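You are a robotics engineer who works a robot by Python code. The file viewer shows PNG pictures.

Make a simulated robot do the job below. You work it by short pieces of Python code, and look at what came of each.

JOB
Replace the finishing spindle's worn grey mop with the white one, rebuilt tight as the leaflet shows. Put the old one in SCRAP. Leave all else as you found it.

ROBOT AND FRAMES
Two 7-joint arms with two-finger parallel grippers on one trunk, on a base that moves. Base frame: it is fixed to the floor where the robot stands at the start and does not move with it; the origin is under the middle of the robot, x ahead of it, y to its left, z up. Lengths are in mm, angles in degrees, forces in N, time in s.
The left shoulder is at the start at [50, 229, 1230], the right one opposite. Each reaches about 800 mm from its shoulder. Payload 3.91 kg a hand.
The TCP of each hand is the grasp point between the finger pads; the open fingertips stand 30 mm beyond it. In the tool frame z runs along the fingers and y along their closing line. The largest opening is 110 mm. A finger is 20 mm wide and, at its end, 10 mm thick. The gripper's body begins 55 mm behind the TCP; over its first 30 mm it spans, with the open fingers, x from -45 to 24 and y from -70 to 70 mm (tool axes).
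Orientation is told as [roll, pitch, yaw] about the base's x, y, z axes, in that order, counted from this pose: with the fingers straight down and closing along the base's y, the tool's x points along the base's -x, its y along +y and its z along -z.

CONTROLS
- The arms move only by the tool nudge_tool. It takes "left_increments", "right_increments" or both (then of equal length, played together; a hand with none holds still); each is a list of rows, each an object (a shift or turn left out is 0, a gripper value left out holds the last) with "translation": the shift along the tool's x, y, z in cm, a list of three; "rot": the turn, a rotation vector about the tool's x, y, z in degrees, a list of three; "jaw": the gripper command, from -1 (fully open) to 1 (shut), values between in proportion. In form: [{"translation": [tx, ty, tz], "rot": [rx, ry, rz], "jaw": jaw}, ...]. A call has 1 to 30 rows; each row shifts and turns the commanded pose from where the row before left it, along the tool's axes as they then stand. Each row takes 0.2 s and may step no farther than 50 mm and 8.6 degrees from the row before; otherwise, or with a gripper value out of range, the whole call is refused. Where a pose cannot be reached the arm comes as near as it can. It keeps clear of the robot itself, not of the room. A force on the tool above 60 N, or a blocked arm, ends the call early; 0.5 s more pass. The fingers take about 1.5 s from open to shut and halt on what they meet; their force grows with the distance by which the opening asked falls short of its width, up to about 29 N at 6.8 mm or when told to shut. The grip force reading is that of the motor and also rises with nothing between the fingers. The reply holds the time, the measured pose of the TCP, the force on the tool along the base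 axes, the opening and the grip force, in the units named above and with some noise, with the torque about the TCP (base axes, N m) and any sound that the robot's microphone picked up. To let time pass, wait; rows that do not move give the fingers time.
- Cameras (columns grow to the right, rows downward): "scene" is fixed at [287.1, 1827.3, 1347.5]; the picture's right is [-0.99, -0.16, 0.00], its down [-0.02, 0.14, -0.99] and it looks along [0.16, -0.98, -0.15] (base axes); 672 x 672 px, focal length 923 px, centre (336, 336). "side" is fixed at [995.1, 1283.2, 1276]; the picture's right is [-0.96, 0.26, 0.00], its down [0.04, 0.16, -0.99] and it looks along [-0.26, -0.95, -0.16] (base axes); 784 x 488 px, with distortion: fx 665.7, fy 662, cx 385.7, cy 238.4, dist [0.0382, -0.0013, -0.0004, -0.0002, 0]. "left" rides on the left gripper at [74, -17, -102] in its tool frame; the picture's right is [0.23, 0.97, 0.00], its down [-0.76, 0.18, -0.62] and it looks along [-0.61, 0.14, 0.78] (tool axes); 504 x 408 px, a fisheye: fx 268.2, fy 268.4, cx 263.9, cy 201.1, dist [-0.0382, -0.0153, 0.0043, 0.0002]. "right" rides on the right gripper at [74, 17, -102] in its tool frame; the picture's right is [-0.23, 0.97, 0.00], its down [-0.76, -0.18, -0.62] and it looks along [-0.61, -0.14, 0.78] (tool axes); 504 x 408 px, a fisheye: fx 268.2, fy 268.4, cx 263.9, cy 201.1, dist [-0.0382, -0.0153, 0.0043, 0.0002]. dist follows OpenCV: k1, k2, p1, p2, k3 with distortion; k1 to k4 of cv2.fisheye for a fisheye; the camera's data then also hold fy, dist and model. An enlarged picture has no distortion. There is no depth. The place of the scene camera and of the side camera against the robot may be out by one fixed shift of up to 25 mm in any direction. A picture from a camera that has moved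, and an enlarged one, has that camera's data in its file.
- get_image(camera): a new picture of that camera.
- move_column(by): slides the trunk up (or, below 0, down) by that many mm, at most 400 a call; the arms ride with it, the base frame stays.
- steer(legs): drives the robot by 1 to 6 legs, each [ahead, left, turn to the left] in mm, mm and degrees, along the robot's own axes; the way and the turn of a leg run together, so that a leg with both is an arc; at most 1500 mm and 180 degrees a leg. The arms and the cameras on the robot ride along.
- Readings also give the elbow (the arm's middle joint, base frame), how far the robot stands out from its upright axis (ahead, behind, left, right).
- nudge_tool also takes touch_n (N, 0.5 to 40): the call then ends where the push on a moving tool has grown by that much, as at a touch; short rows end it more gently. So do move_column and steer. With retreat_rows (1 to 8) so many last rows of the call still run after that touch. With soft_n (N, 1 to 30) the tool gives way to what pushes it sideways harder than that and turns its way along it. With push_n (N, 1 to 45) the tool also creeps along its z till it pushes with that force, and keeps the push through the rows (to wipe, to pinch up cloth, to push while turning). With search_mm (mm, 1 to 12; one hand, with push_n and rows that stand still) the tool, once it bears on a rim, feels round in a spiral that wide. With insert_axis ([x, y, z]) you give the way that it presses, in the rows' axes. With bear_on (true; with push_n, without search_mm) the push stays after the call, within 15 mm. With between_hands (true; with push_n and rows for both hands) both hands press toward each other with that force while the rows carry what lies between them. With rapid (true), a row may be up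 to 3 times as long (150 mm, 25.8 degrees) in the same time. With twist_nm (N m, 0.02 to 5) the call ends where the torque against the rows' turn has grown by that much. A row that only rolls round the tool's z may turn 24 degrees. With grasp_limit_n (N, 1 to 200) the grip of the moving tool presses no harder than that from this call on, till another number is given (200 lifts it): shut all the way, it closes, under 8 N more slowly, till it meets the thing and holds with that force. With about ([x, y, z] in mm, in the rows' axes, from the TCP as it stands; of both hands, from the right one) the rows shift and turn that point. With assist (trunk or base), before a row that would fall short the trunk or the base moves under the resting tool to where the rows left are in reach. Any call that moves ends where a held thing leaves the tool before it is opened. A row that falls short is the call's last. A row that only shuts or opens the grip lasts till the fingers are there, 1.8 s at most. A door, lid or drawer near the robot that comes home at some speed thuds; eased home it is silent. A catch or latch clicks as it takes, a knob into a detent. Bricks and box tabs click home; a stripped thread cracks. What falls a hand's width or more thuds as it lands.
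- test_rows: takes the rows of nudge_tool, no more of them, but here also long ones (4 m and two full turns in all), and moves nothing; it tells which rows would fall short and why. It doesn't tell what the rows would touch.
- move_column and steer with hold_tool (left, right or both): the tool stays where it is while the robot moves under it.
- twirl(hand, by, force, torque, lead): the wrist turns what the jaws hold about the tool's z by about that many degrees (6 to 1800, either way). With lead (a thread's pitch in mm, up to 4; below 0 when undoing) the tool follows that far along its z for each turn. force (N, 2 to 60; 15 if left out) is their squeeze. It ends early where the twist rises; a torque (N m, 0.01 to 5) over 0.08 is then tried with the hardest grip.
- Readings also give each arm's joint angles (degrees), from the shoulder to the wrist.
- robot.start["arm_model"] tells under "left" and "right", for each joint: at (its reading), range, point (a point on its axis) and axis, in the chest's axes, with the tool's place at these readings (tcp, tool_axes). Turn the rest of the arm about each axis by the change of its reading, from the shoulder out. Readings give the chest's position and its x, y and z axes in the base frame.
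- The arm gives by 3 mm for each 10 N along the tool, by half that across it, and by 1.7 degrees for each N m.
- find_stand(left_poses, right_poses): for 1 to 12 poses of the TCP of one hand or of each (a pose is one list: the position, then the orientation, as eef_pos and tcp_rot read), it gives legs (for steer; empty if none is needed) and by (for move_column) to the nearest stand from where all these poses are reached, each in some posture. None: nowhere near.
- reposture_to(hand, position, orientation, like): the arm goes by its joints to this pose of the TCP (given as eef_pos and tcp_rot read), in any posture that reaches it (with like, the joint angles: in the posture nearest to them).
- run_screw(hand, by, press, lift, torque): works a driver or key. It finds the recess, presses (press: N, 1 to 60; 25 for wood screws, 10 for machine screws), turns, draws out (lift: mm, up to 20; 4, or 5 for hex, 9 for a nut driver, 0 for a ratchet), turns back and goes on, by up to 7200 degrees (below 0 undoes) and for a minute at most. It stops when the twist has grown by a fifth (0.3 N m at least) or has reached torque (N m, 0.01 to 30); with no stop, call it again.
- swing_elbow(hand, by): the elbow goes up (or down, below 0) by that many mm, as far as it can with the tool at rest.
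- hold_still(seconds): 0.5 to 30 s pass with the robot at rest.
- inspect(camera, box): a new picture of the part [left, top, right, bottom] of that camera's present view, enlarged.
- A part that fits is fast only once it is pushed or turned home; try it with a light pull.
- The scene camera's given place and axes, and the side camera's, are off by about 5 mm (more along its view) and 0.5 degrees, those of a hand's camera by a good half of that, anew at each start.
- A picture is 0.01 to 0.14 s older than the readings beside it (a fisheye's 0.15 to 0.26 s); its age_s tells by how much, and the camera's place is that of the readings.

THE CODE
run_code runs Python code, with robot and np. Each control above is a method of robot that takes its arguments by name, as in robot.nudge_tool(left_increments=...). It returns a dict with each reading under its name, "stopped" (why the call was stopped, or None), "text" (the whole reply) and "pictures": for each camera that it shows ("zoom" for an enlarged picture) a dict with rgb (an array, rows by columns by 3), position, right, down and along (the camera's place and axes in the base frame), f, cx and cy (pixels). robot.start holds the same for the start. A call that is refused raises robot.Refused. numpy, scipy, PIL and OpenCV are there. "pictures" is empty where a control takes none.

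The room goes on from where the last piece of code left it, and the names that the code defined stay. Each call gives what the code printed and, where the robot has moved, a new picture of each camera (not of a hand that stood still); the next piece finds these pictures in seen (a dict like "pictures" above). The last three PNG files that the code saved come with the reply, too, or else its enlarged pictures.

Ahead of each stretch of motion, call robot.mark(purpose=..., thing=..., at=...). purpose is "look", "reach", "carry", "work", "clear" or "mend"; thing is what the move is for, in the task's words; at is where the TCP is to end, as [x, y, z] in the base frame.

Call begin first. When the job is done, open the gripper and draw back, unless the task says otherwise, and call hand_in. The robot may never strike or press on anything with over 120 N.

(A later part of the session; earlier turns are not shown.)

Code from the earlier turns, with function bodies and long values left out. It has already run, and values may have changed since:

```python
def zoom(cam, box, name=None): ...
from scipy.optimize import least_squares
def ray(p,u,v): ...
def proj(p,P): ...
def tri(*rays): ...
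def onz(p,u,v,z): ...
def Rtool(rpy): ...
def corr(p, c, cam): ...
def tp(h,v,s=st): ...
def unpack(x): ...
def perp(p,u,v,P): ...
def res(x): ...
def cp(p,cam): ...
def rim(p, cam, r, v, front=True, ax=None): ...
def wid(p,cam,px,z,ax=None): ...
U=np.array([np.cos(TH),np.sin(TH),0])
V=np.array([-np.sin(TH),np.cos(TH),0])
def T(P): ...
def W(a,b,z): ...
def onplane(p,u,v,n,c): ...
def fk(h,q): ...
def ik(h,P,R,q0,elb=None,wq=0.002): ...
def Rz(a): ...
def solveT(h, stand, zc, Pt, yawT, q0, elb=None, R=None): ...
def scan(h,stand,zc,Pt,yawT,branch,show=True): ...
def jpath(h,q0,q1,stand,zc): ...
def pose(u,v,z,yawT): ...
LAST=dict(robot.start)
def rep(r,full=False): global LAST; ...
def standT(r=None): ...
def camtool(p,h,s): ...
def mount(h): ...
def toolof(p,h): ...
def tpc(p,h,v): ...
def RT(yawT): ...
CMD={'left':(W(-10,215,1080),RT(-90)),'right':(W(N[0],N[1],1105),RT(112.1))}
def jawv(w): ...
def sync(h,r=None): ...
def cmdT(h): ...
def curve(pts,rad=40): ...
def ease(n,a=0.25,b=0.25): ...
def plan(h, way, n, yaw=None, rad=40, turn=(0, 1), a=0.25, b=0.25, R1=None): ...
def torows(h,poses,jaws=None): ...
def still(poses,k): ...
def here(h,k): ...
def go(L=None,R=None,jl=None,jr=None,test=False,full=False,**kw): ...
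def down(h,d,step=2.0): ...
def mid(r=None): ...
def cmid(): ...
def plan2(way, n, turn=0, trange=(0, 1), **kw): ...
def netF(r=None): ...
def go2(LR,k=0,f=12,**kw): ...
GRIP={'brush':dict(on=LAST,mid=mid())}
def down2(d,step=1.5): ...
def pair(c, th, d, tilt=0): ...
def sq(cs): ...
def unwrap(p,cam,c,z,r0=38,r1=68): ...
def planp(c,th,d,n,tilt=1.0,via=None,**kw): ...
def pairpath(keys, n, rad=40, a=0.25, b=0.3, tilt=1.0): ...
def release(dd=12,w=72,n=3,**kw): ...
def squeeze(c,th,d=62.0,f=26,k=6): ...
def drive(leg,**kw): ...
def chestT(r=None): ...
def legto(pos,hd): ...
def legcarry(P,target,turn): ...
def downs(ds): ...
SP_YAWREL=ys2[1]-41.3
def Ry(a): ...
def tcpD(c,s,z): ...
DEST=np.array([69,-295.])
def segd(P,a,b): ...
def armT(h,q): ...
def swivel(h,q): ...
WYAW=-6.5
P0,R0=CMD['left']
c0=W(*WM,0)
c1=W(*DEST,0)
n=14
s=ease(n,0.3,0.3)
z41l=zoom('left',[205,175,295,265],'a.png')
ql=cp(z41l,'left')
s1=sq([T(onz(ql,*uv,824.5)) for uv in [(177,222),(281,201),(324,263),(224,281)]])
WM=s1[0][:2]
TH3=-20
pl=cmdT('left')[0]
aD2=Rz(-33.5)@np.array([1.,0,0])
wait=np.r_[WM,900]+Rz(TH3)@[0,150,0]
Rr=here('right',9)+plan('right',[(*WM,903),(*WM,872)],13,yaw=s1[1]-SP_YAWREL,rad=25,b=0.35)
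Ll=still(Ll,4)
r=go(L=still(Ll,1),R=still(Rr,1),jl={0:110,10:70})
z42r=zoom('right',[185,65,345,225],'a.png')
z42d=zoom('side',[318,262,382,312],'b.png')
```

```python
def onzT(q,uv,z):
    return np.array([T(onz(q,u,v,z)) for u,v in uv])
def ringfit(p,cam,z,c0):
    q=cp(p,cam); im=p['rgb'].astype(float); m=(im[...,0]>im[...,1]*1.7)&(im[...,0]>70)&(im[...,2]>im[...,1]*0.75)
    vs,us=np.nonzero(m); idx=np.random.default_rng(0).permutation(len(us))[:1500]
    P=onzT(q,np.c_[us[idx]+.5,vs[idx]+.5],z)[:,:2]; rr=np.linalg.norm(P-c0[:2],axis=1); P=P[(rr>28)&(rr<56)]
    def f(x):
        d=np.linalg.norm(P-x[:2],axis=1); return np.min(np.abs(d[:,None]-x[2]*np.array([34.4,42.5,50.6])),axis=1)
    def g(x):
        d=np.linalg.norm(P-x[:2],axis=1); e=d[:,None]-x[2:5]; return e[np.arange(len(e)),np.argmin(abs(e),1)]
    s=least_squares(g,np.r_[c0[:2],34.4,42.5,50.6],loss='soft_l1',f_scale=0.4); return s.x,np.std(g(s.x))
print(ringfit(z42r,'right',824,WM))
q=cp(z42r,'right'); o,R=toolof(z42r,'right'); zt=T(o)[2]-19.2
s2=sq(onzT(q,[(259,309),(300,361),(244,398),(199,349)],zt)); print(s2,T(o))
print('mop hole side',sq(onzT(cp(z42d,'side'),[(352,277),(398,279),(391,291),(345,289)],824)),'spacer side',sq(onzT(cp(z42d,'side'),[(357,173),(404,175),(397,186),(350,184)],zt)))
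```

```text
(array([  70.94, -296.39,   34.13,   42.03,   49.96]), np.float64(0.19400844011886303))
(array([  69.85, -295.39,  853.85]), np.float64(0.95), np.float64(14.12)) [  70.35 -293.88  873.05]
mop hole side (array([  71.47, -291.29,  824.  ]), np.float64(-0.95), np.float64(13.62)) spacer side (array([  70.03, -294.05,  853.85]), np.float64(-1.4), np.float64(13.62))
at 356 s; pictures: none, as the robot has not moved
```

```python
P,R=CMD['right']; sh=1.6*U-0.9*V
Rr=[(P+sh*min(1,(i+1)/2)-np.array([0,0,d]),R) for i,d in enumerate([3,7,10,12,13.5,15,16.5,18])]
r=go(R=Rr,touch_n=2.5); sync('right')
z43r=zoom('right',[185,80,345,240],'a.png'); z43d=zoom('side',[318,262,382,312],'b.png'); z43s=zoom('scene',[322,372,392,432],'c.png')
print(ringfit(z43r,'right',824,WM))
```

```text
t 358.0 stopped: stopped in row 8 (right hand): the force on the tool changed by as much as was asked; the commanded pose now lies on the row's line, as far along as the tool got
  l T [ 120.87 -153.94  900.1 ] rot [ 0.2 -1.1] yawT -109.7 F [ 0.7  0.2 -0.5] M [-0.01  0.03 -0.01] w 69.9 g 0.1 q [  95   52 -123  103   87  -60  -25] elb [  79.  111. 1235.]
  r T [  71.63 -295.03  860.  ] rot [ 0.  -0.2] yawT 66.8 F [-0.1  0.1 -0.1] M [-0.03  0.02  0.  ] w 39.1 g 16.9 q [ 64 -17 -82  42  62 -81 -42] elb [-202. -402. 1104.]
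    right joints allow a turn about the tool's z of : [220.0, -130.0]
    stops so far : 2, the hardest at 62 N
(array([  71.13, -295.83,   34.72,   42.78,   50.85]), np.float64(0.20256557940851785))
at 358 s; pictures: scene, right, side, a.png, b.png, c.png
```

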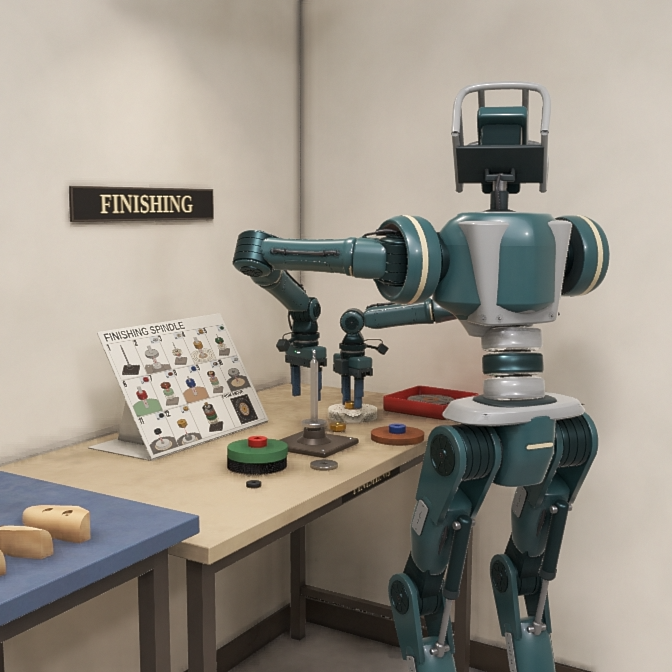

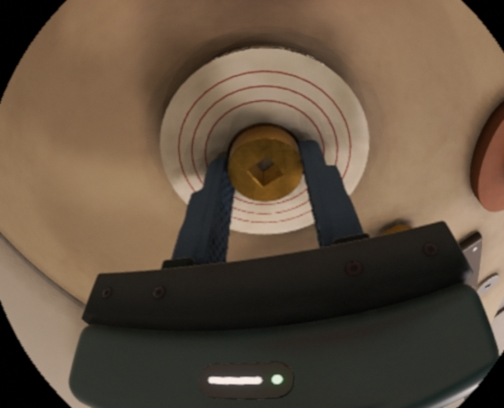

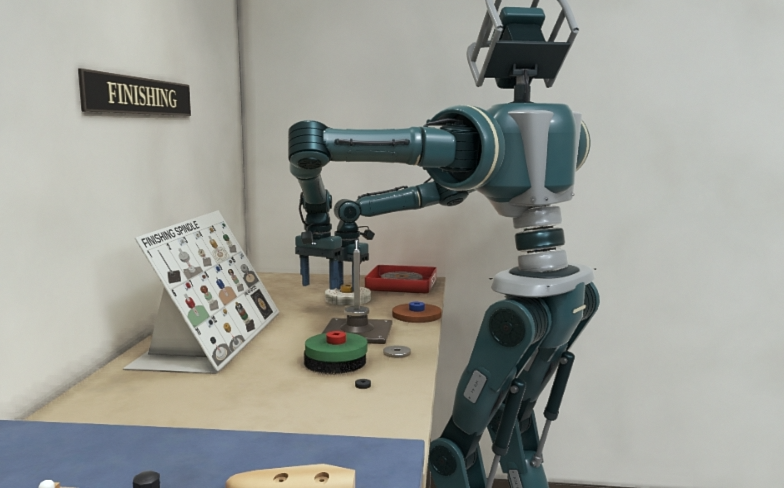

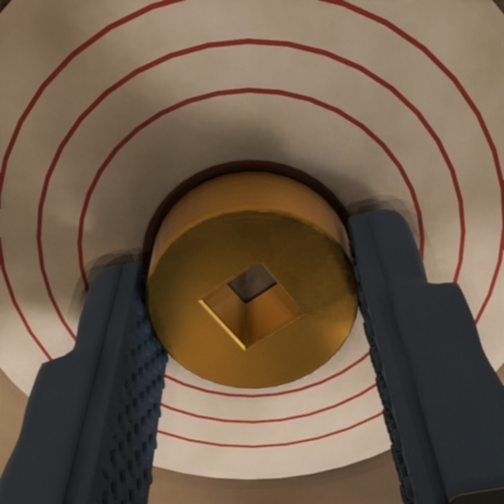

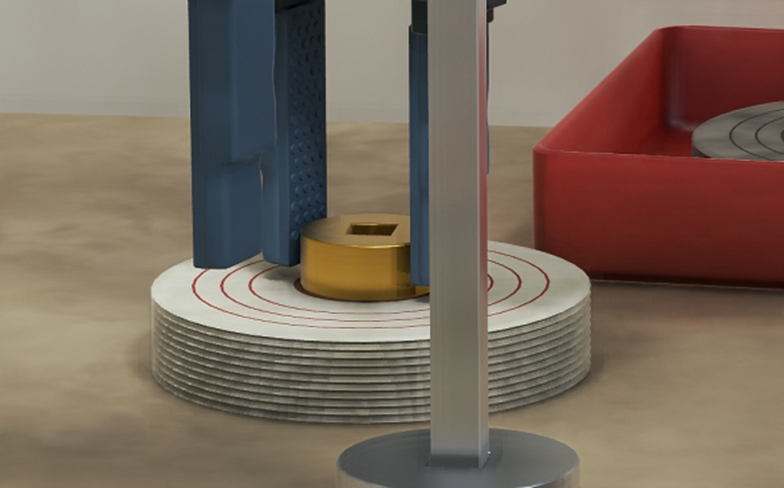

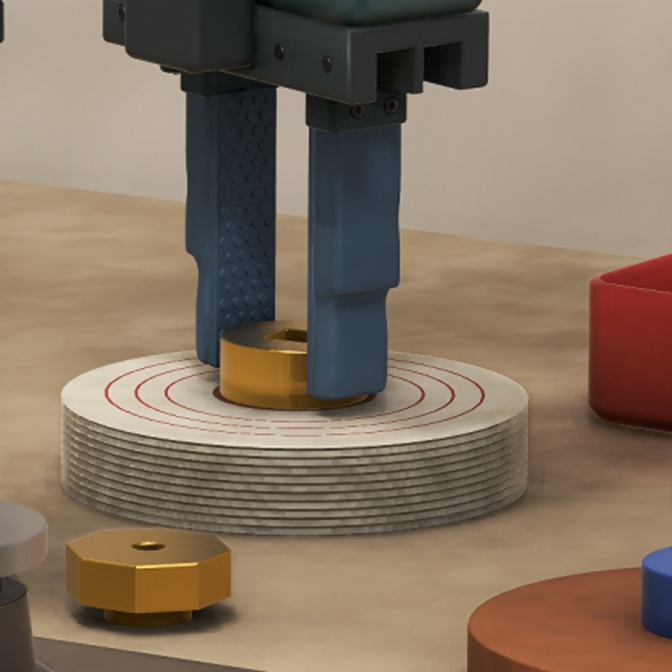

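```python
WM=np.array([70.6,-295.6]); c=(WM[0],WM[1],834.5)
robot.mark(purpose='reach',thing='white mop (with the yellow spacer), between both hands',at=list(W(*c)))
sync('left')
pl_,pr_=pair(c,TH3,66,1.0); pl2,pr2=pair((WM[0],WM[1],866),TH3,72,1.0); pr=cmdT('right')[0]
Rr=here('right',3)+plan('right',[pr+[0,0,5],T(pr2[0]),T(pair((WM[0],WM[1],838),TH3,71)[1][0]),T(pr_[0])],10,R1=pr_[1],rad=[3,12,3])
Ll=here('left',4)+plan('left',[T(pair((WM[0],WM[1],850),TH3,73)[0][0]),T(pl_[0])],9,R1=pl_[1],rad=14)
r=go(L=still(Ll,1),R=still(Rr,1),jr={0:70}); print(mid()); sync('left'); sync('right')
z44d=zoom('side',[318,262,382,312],'b.png'); z44s=zoom('scene',[322,372,392,432],'c.png')
```

```text
t 361.5 stopped: None
  l T [  92.23 -232.27  833.1 ] rot [ 0.1 -1.1] yawT -110.1 F [ 0.4 -0.   0.1] M [ 0.01 -0.02 -0.01] w 69.9 g 0.1 q [  85   35 -122   91   85  -54  -17] elb [  88.   19. 1197.]
  r T [  47.87 -358.    834.4 ] rot [ 0.1 -0.6] yawT 69.9 F [-0.8 -0.3  0.8] M [ 0.01 -0.01 -0.01] w 70.1 g 0.0 q [ 61  -6 -82  51  61 -80 -47] elb [-234. -455. 1082.]
    left joints allow a turn about the tool's z of : [150.0, -190.0]
    right joints allow a turn about the tool's z of : [230.0, -120.0]
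    stops so far : 2, the hardest at 62 N
(array([  70.05, -295.14,  833.75]), np.float64(66.66), np.float64(-19.43), np.float64(-1.3))
at 361 s; pictures: scene, right, left, side, b.png, c.png
```

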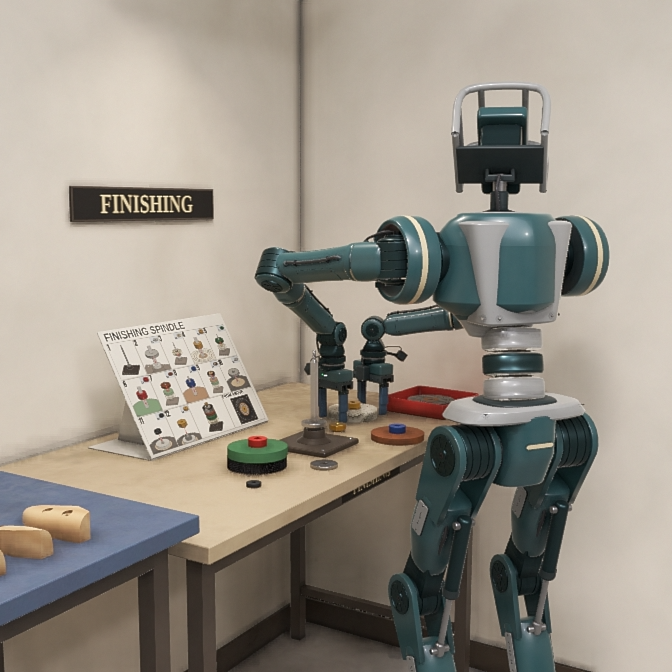

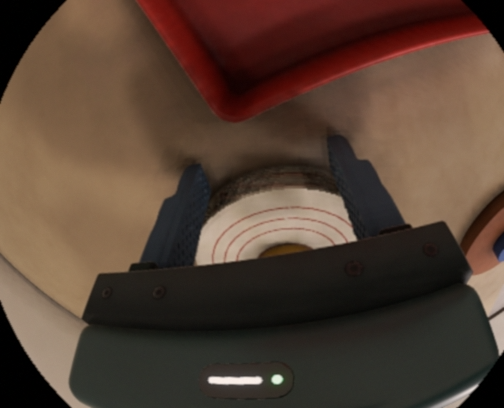

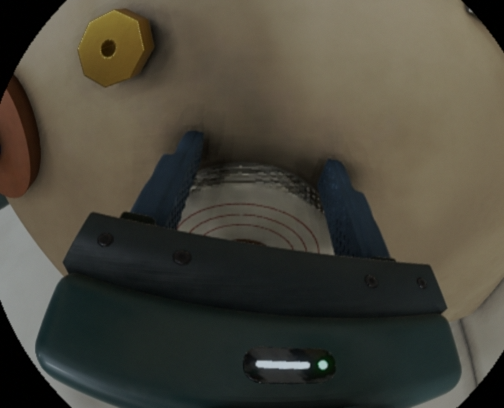

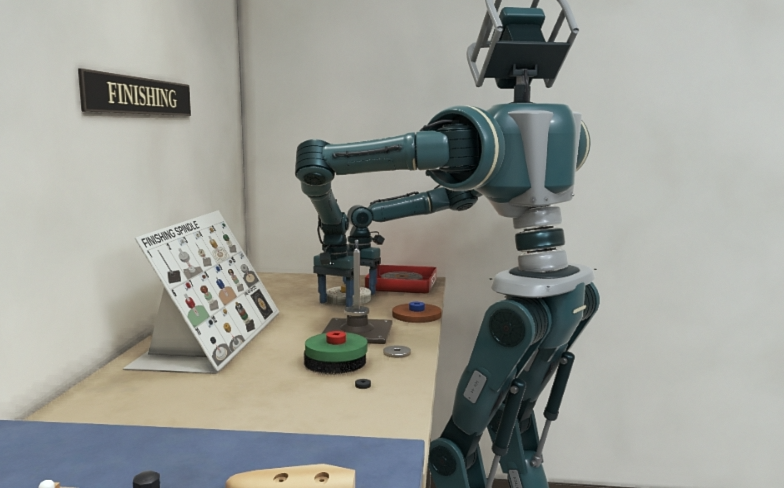

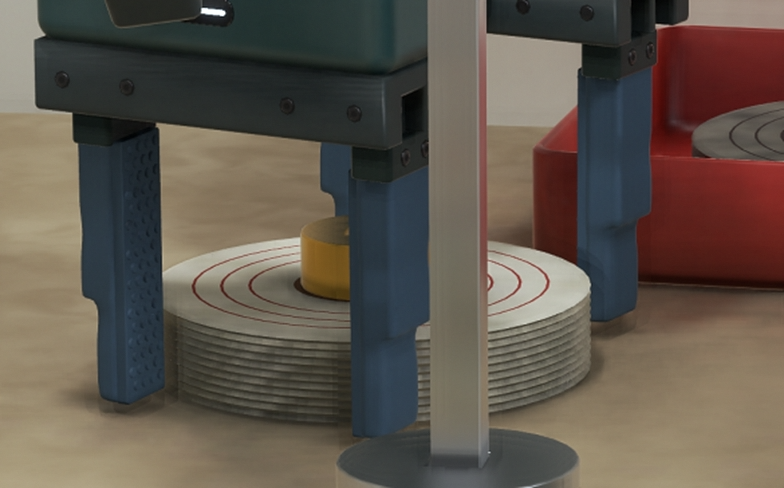

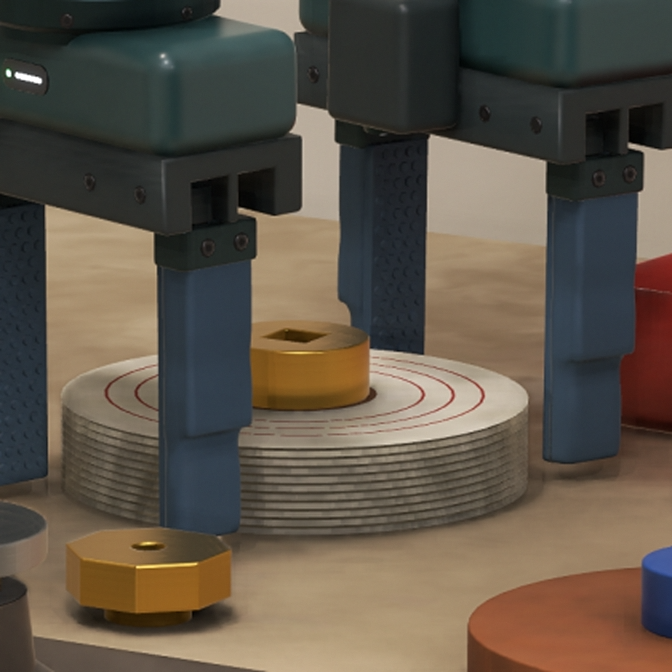

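```python
r=squeeze((WM[0],WM[1],835),TH3,d=62.3)
GRIP['white']=dict(on=LAST,mid=mid())
robot.mark(purpose='carry',thing='white mop with the yellow spacer onto the spindle',at=list(W(0,0,893)))
if not r['stopped'] and 58<mid()[1]<63:
    c=cmid(); LR=plan2([c+[0,0,246]],20,a=0.3,b=0.25)
    t=go(L=LR[0],R=LR[1],test=True)
    if 'every row' in t['text']:
        r=go2(LR,f=26,jl={0:0},jr={0:0},grasp_limit_n=10)
        z45d=zoom('side',[305,180,395,245],'b.png'); z45s=zoom('scene',[310,290,400,360],'c.png')
```

```text
t 362.1 stopped: None
  l T [  91.83 -236.32  833.7 ] rot [ 0.1 -1.1] yawT -110.1 F [ 0.1  0.1 -0.1] M [ 0.05 -0.01  0.  ] w 69.9 g 0.1 q [  85   34 -122   90   85  -55  -17] elb [  89.   13. 1194.]
  r T [  48.39 -354.23  832.6 ] rot [ 0.  -1.2] yawT 69.9 F [-0.  -0.4  0.1] M [0.01 0.   0.02] w 70.1 g 0.8 q [ 61  -6 -81  51  61 -80 -48] elb [-231. -455. 1084.]
    left joints allow a turn about the tool's z of : [150.0, -190.0]
    right joints allow a turn about the tool's z of : [230.0, -120.0]
    stops so far : 2, the hardest at 62 N
t 363.5 stopped: None
  l T [  92.53 -239.38  836.3 ] rot [0.2 0.7] yawT -109.0 F [ 9.4 26.7  6.4] M [ 0.26 -0.29  0.21] w 69.8 g 0.1 q [  85   33 -122   89   85  -56  -15] elb [  86.    4. 1195.]
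  r T [  50.62 -354.4   833.8 ] rot [0.1 0.4] yawT 69.5 F [-10.8 -22.8   4.3] M [-0.28  0.16  0.06] w 70.0 g 0.1 q [ 61  -8 -82  49  60 -81 -47] elb [-224. -449. 1082.]
    left_mean force : [13.23, 15.23, 4.31]
    right_mean force : [-13.9, -11.5, 3.51]
    left joints allow a turn about the tool's z of : [150.0, -140.0]
    right joints allow a turn about the tool's z of : [140.0, -120.0]
    stops so far : 2, the hardest at 62 N
  mid (array([  71.58, -296.89,  835.05]), np.float64(61.22), np.float64(-20.02), np.float64(2.5)) F (array([ 6.5, 19.1,  4.3]), array([ -8.6, -15.9,   3.5]), array([-2. ,  3.2,  7.8]))
test: every row is in reach
t 368.0 stopped: None
  l T [  91.8  -241.84 1078.  ] rot [-0.1  0.6] yawT -109.2 F [10.7 23.4 -0.4] M [ 0.4  -0.18  0.17] w 69.8 g 8.5 q [ 108   42 -106  101  102  -84  -18] elb [  82.   55. 1296.]
  r T [  50.59 -355.92 1076.8 ] rot [0.4 0.5] yawT 69.1 F [-11.5 -23.7  -2.1] M [-0.52  0.22  0.04] w 69.9 g 8.3 q [  81   -5  -67   65   71 -108  -39] elb [-205. -482. 1186.]
    left joints allow a turn about the tool's z of : [150.0, -150.0]
    right joints allow a turn about the tool's z of : [150.0, -130.0]
    stops so far : 2, the hardest at 62 N
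  mid (array([  71.2 , -298.88, 1077.4 ]), np.float64(60.65), np.float64(-19.86), np.float64(1.2)) F (array([10.7, 23.4, -0.4]), array([-11.5, -23.7,  -2.1]), array([-0.9, -0.2, -2.5]))
at 369 s; pictures: scene, right, left, side, b.png, c.png
```

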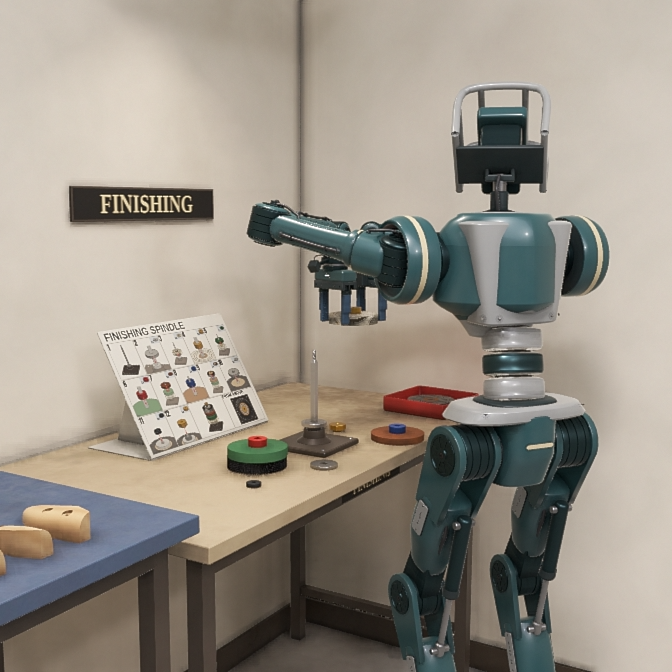

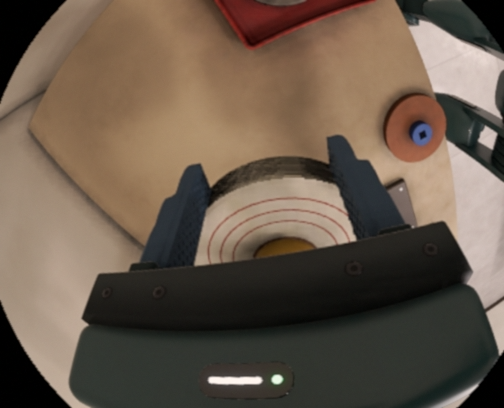

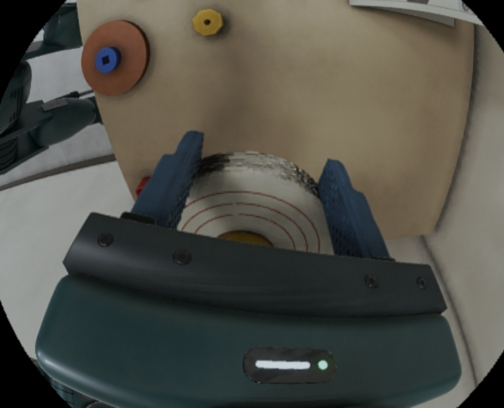

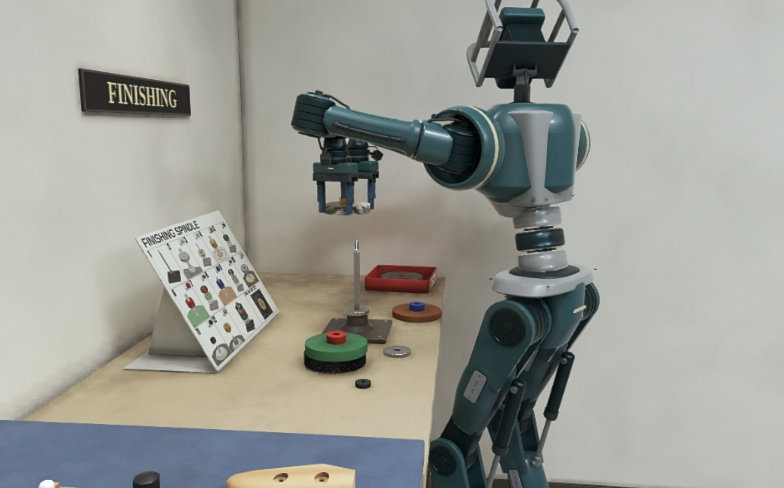

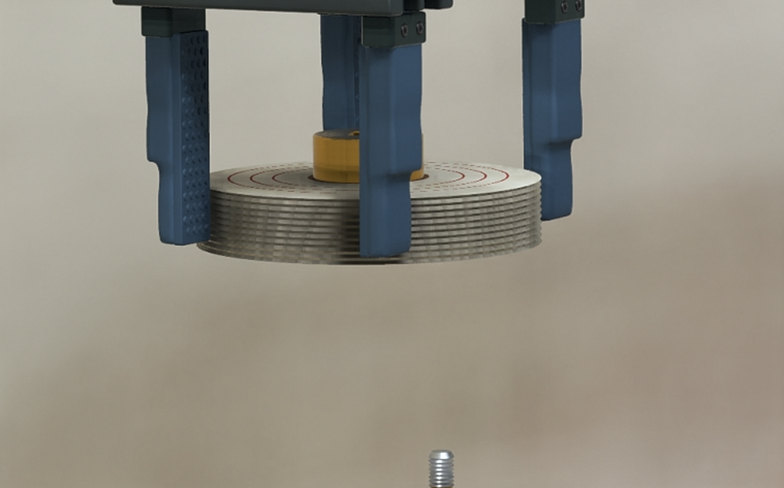

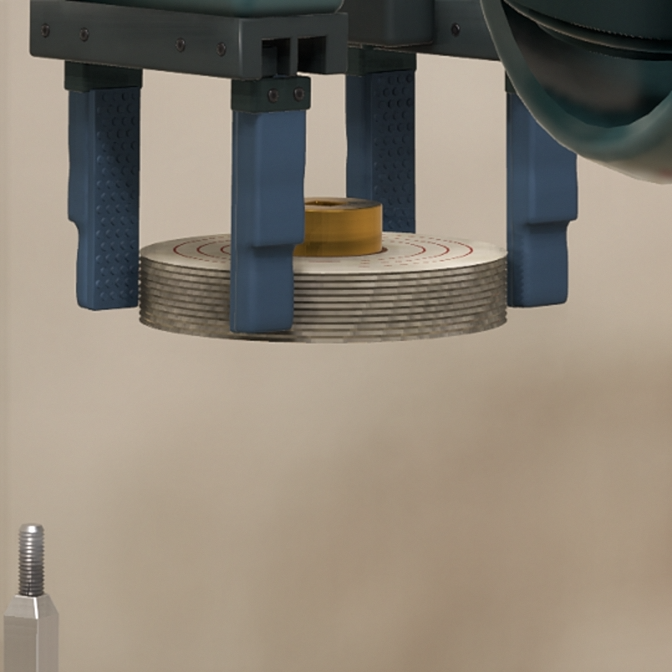

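```python
leg=legcarry(mid()[0],(-0.3,0),-0.5); print(leg)
r=drive(leg)
z46s=zoom('scene',[270,300,360,390],'a.png'); z46d=zoom('side',[310,200,400,290],'b.png')
```

```text
[-230.9, 208.2, -0.5]
t 382.9 stopped: None
  l T [  24.42   55.13 1079.8 ] rot [-0.1  0.6] yawT -110.0 F [11.9 23.3  0.7] M [ 0.37 -0.23  0.14] w 69.8 g 8.3 q [ 108   42 -106  101  102  -84  -18] elb [  15.  355. 1298.]
  r T [ -21.06  -57.45 1078.3 ] rot [0.5 0.4] yawT 68.3 F [-10.7 -23.   -1.8] M [-0.43  0.24  0.06] w 69.9 g 7.8 q [  81   -5  -67   65   71 -108  -39] elb [-279. -181. 1187.]
    stops so far : 2, the hardest at 62 N
  stand (np.float64(-457.9), np.float64(171.6), -35.8) chest [-458.59  175.88 1227.9 ] mid (array([   1.68,   -1.16, 1079.05]), np.float64(60.72), np.float64(-22.0), np.float64(1.5)) cmid [   3.1     3.13 1081.3 ] F (array([11.9, 23.3,  0.7]), array([-10.7, -23. ,  -1.8]), array([ 1.2,  0.3, -1.1]))
at 385 s; pictures: scene, right, left, side, a.png, b.png
```

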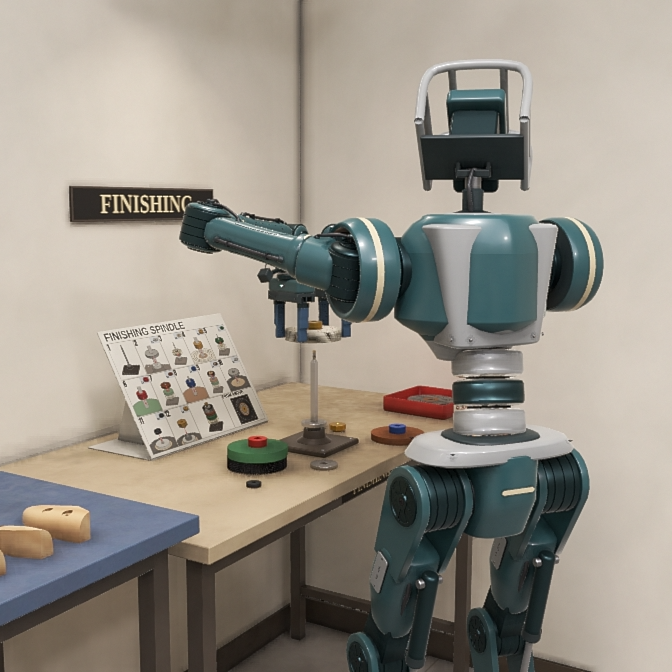

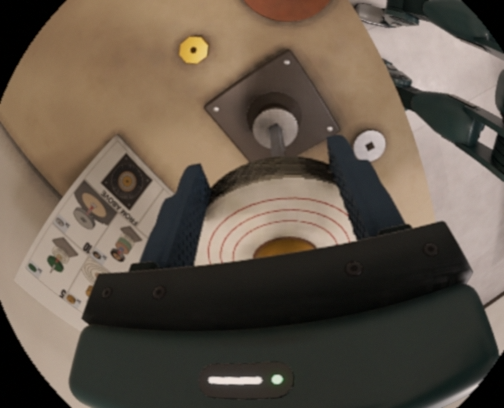

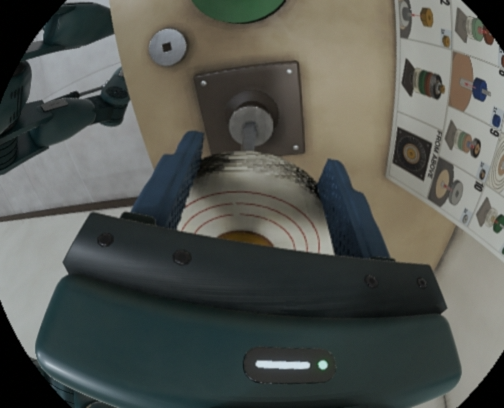

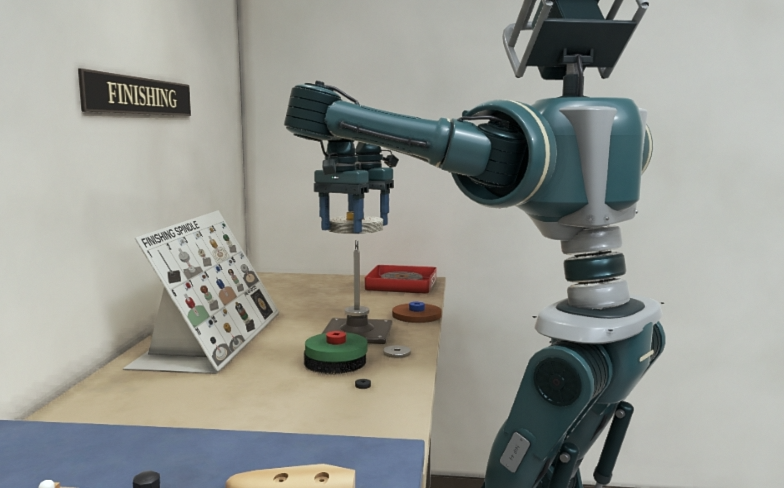

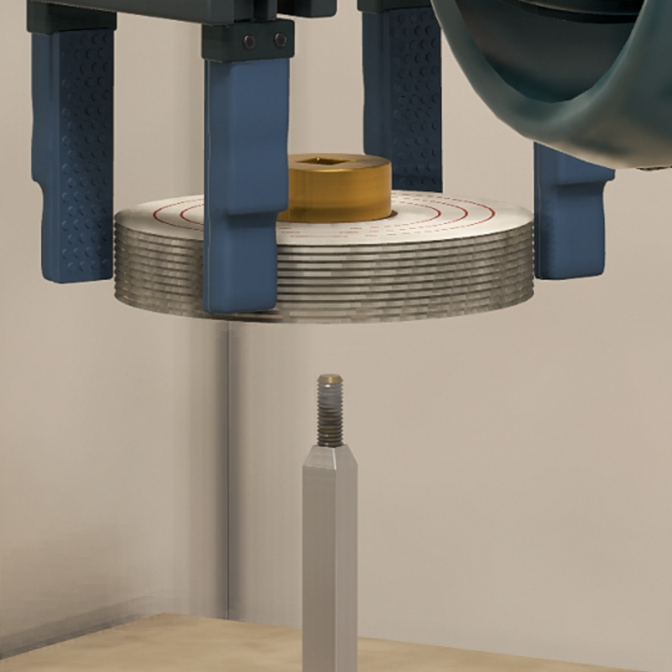

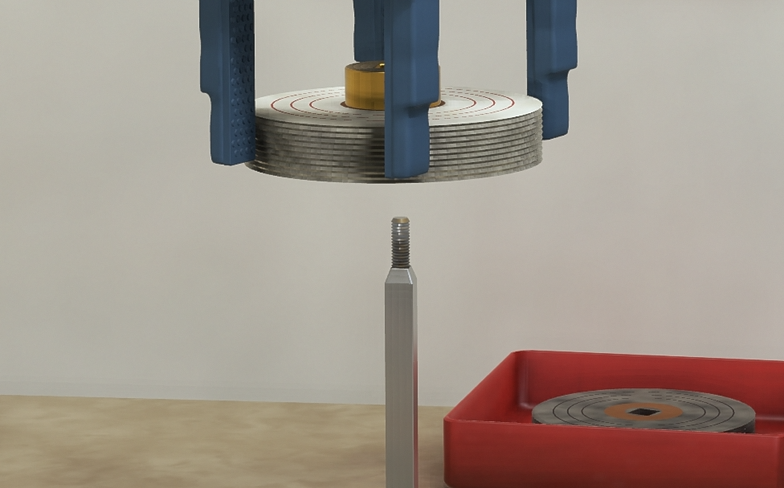

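```python
RS=np.array([[-0.843,-0.539],[-0.988,-0.151]])
def offs(sc_px,sd_px,sc0=330.5,sd0=400.0):
    return np.linalg.solve(RS,[(sc_px-sc0)*0.298,(sd_px-sd0)*0.418])
d=offs(324.5,393.2,sd0=399.7); print(d)
c=cmid(); m=mid()[0]
r=go2(plan2([(c[0]-d[0],c[1]-d[1],c[2]-8),(c[0]-d[0],c[1]-d[1],c[2]-19)],6,rad=4),k=1,f=26)
z46s=zoom('scene',[270,300,360,390],'a.png'); z46d=zoom('side',[310,200,400,290],'b.png')
```

```text
[ 2.95 -1.29]
t 388.1 stopped: None
  l T [  21.23   57.94 1058.9 ] rot [-0.1  0.6] yawT -110.0 F [11.5 23.9 -1.2] M [ 0.41 -0.19  0.15] w 69.8 g 8.0 q [ 106   42 -107  102  100  -82  -17] elb [  16.  356. 1288.]
  r T [ -23.3  -56.2 1059.2] rot [0.5 0.4] yawT 68.3 F [-10.  -23.7  -1.1] M [-0.42  0.18  0.03] w 69.9 g 8.0 q [  78   -4  -68   67   70 -106  -38] elb [-284. -186. 1174.]
    left joints allow a turn about the tool's z of : [150.0, -150.0]
    right joints allow a turn about the tool's z of : [150.0, -130.0]
    stops so far : 2, the hardest at 62 N
  mid (array([  -1.03,    0.87, 1059.05]), np.float64(61.26), np.float64(-21.31), np.float64(-0.3)) F (array([11.5, 23.9, -1.2]), array([-10. , -23.7,  -1.1]), array([ 1.4,  0.2, -2.3]))
at 390 s; pictures: scene, right, left, side, a.png, b.png
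```

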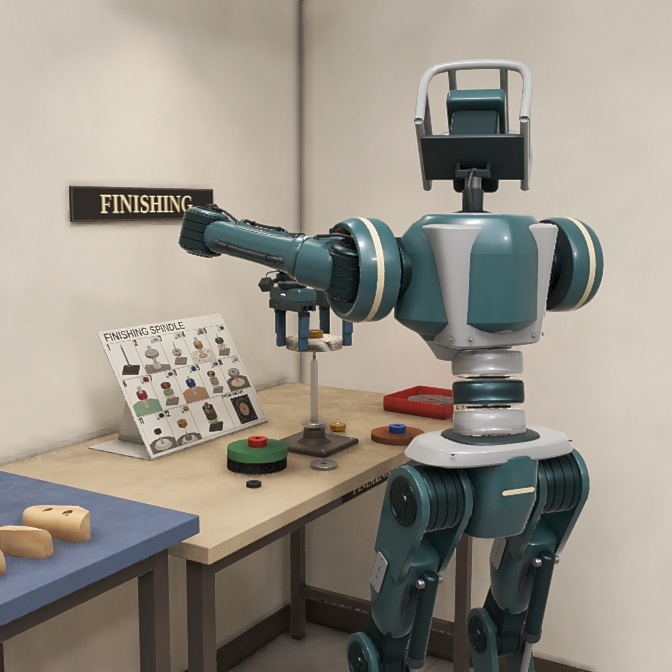

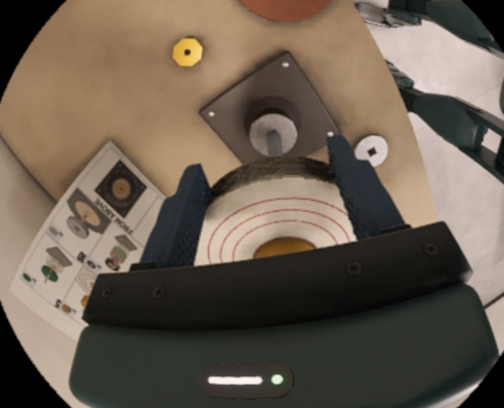

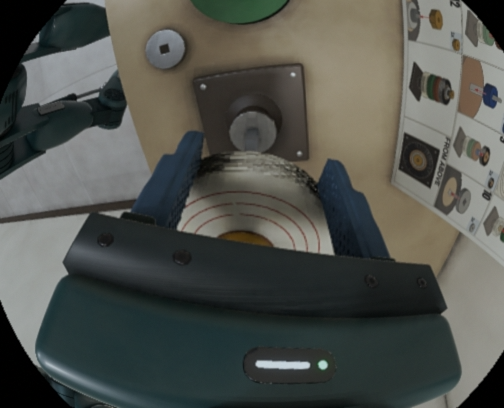

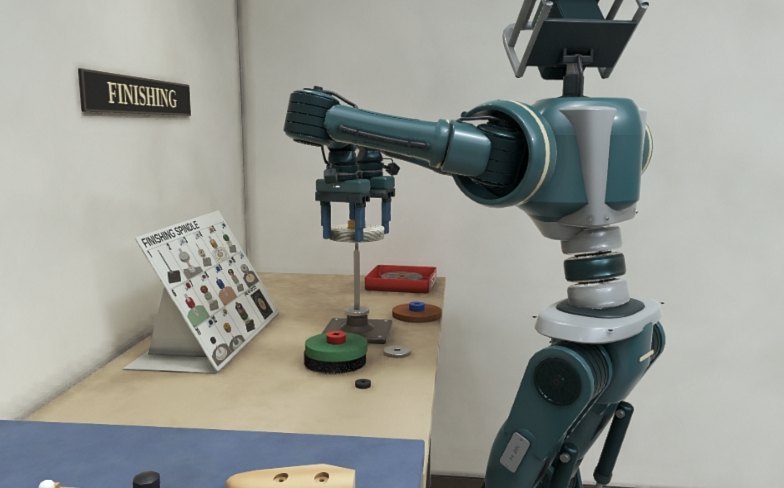

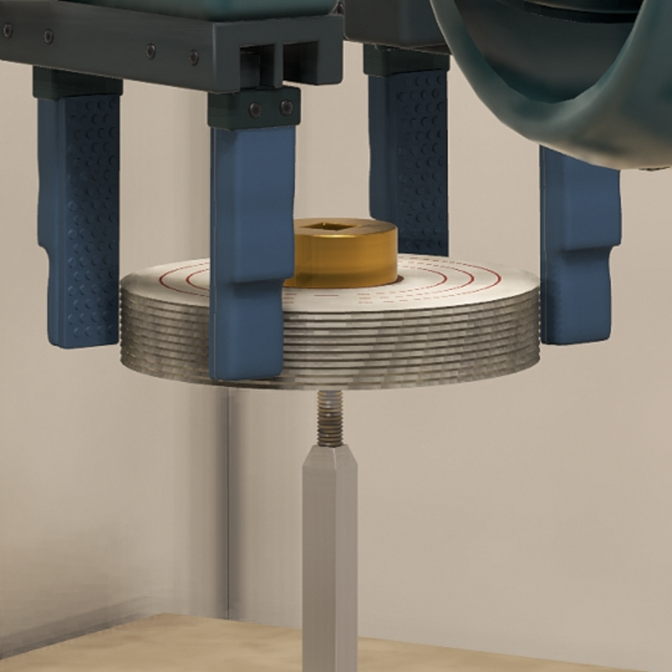

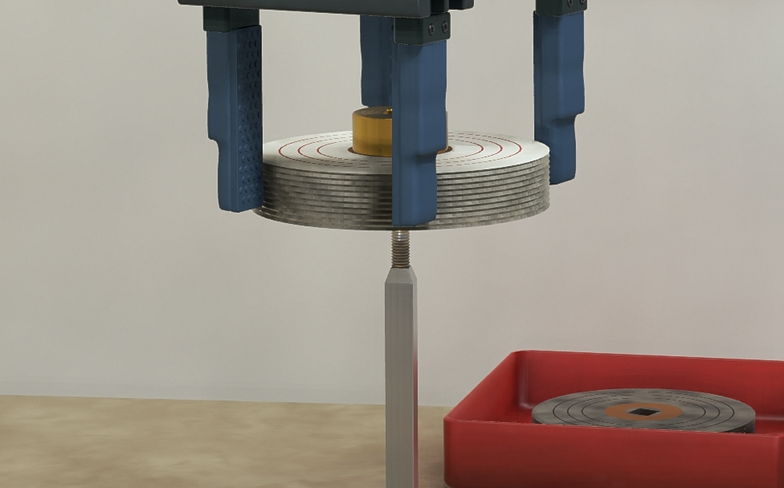

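```python
c=cmid()
r=go2(plan2([c+[0,0,-66]],14,a=0.2,b=0.15),k=2,f=26)
z47s=zoom('scene',[270,320,360,410],'a.png'); z47d=zoom('side',[310,215,400,305],'b.png')
```

```text
t 395.0 stopped: None
  l T [ 21.36  57.34 993.5 ] rot [-0.1  0.7] yawT -110.0 F [12.1 22.2 -1.1] M [ 0.35 -0.2   0.21] w 69.7 g 8.7 q [  98   42 -109  102   93  -76  -16] elb [  21.  348. 1257.]
  r T [-22.59 -56.89 992.4 ] rot [0.3 0.4] yawT 68.6 F [-11.1 -23.3  -0.8] M [-0.39  0.17  0.1 ] w 69.9 g 8.4 q [  72   -3  -71   66   66 -100  -40] elb [-292. -182. 1140.]
    left_mean force : [19.23, 16.52, -0.62]
    right_mean force : [-19.28, -16.58, -1.35]
    left joints allow a turn about the tool's z of : [150.0, -150.0]
    right joints allow a turn about the tool's z of : [150.0, -130.0]
    stops so far : 2, the hardest at 62 N
  mid (array([ -0.61,   0.23, 992.95]), np.float64(61.2), np.float64(-21.05), np.float64(1.1)) F (array([11.6, 22.5, -0.6]), array([-11.6, -22.6,  -1.4]), array([-0. , -0.1, -2. ]))
at 397 s; pictures: scene, right, left, side, a.png, b.png
```

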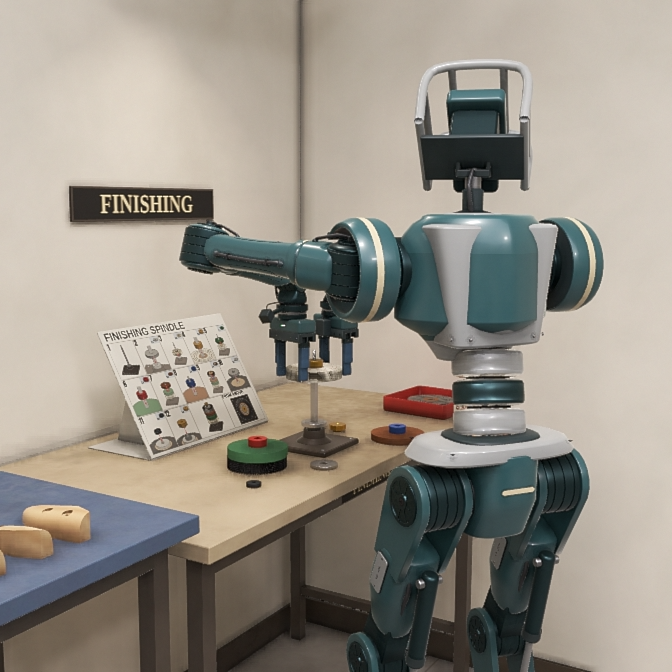

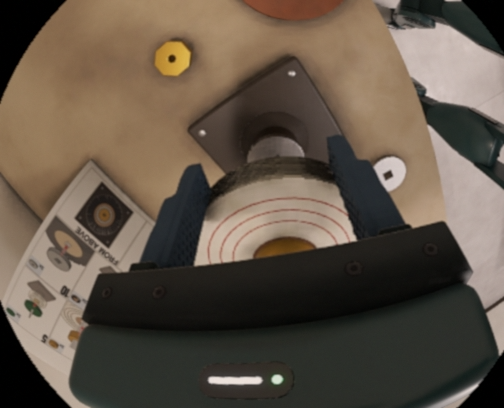

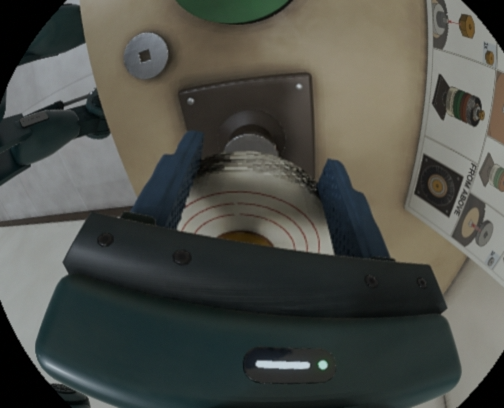

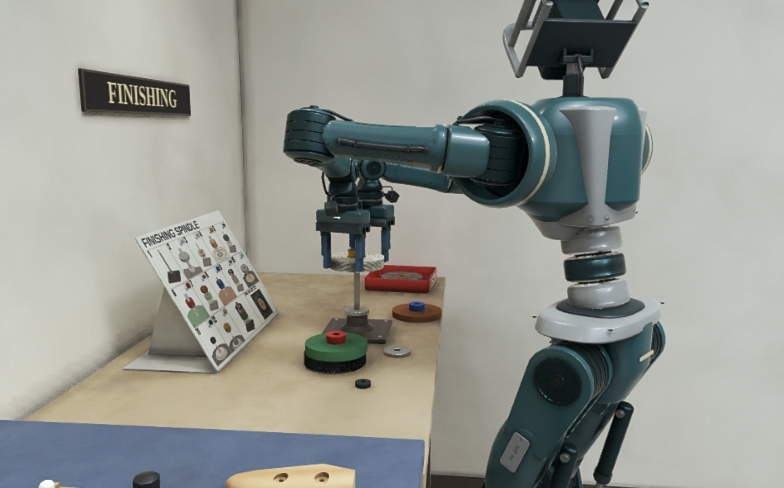

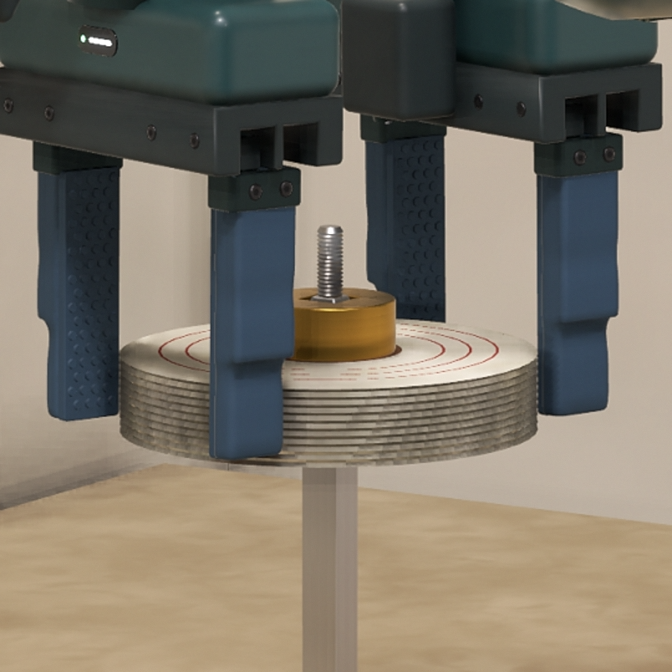

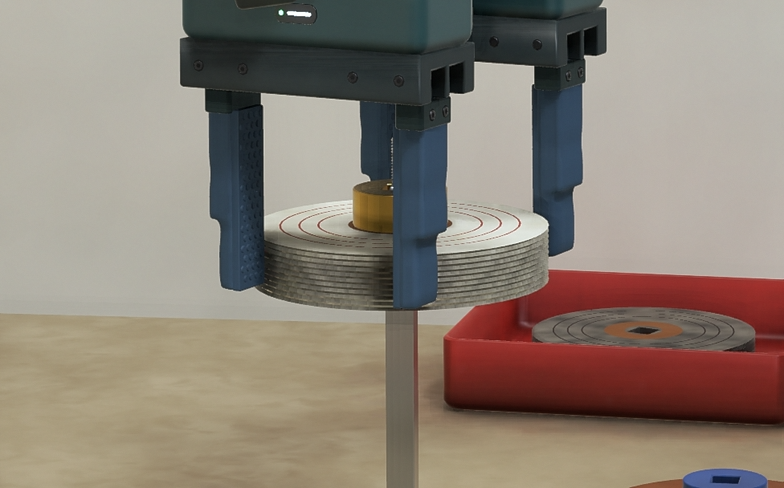

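```python
c=cmid(); m=mid()[0]
r=go2(plan2([c+[-0.4,0,898.5-m[2]]],13,a=0.25,b=0.3),f=26)
if not r['stopped'] and netF()[2][2]<4:
    r=go2(down2(9,1.5),f=26,touch_n=4.5)
z48s=zoom('scene',[270,360,360,450],'a.png')
```

```text
t 401.6 stopped: None
  l T [ 20.01  56.69 898.2 ] rot [-0.1  0.9] yawT -109.9 F [12.2 22.9 -1.1] M [ 0.41 -0.16  0.25] w 69.7 g 8.5 q [  87   38 -112   96   85  -68  -15] elb [  26.  333. 1208.]
  r T [-22.82 -55.79 898.2 ] rot [0.3 0.5] yawT 68.6 F [-12.1 -24.2  -1.3] M [-0.32  0.15  0.13] w 69.9 g 8.7 q [ 64  -4 -76  59  60 -90 -43] elb [-299. -166. 1099.]
    left joints allow a turn about the tool's z of : [150.0, -140.0]
    right joints allow a turn about the tool's z of : [150.0, -130.0]
    stops so far : 2, the hardest at 62 N
  mid (array([ -1.4 ,   0.45, 898.2 ]), np.float64(60.18), np.float64(-20.85), np.float64(0.0)) F (array([12.2, 22.9, -1.1]), array([-12.1, -24.2,  -1.3]), array([ 0.1, -1.4, -2.4]))
t 403.7 stopped: stopped in row 6 (right hand): the force on the tool changed by as much as was asked; the commanded pose now lies on the row's line, as far along as the tool got
  l T [ 20.64  58.34 893.7 ] rot [0.  1.2] yawT -109.9 F [0.8 4.6 1.3] M [ 0.09  0.18 -0.12] w 67.0 g 7.8 q [  87   38 -112   96   84  -67  -15] elb [  21.  331. 1209.]
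  r T [-24.34 -56.3  892.3 ] rot [0.4 0.8] yawT 68.4 F [-2.1 -3.1  2.3] M [-0.06 -0.13 -0.06] w 67.8 g 1.6 q [ 64  -5 -76  59  59 -90 -44] elb [-303. -166. 1096.]
    left joints allow a turn about the tool's z of : [150.0, -190.0]
    right joints allow a turn about the tool's z of : [230.0, -130.0]
    stops so far : 2, the hardest at 62 N
  mid (array([ -1.85,   1.02, 893.  ]), np.float64(61.58), np.float64(-21.42), np.float64(1.4)) F (array([0.8, 4.6, 1.3]), array([-2.1, -3.1,  2.3]), array([-1.2,  1.4,  3.6]))
at 404 s; pictures: scene, right, left, side, a.png
```

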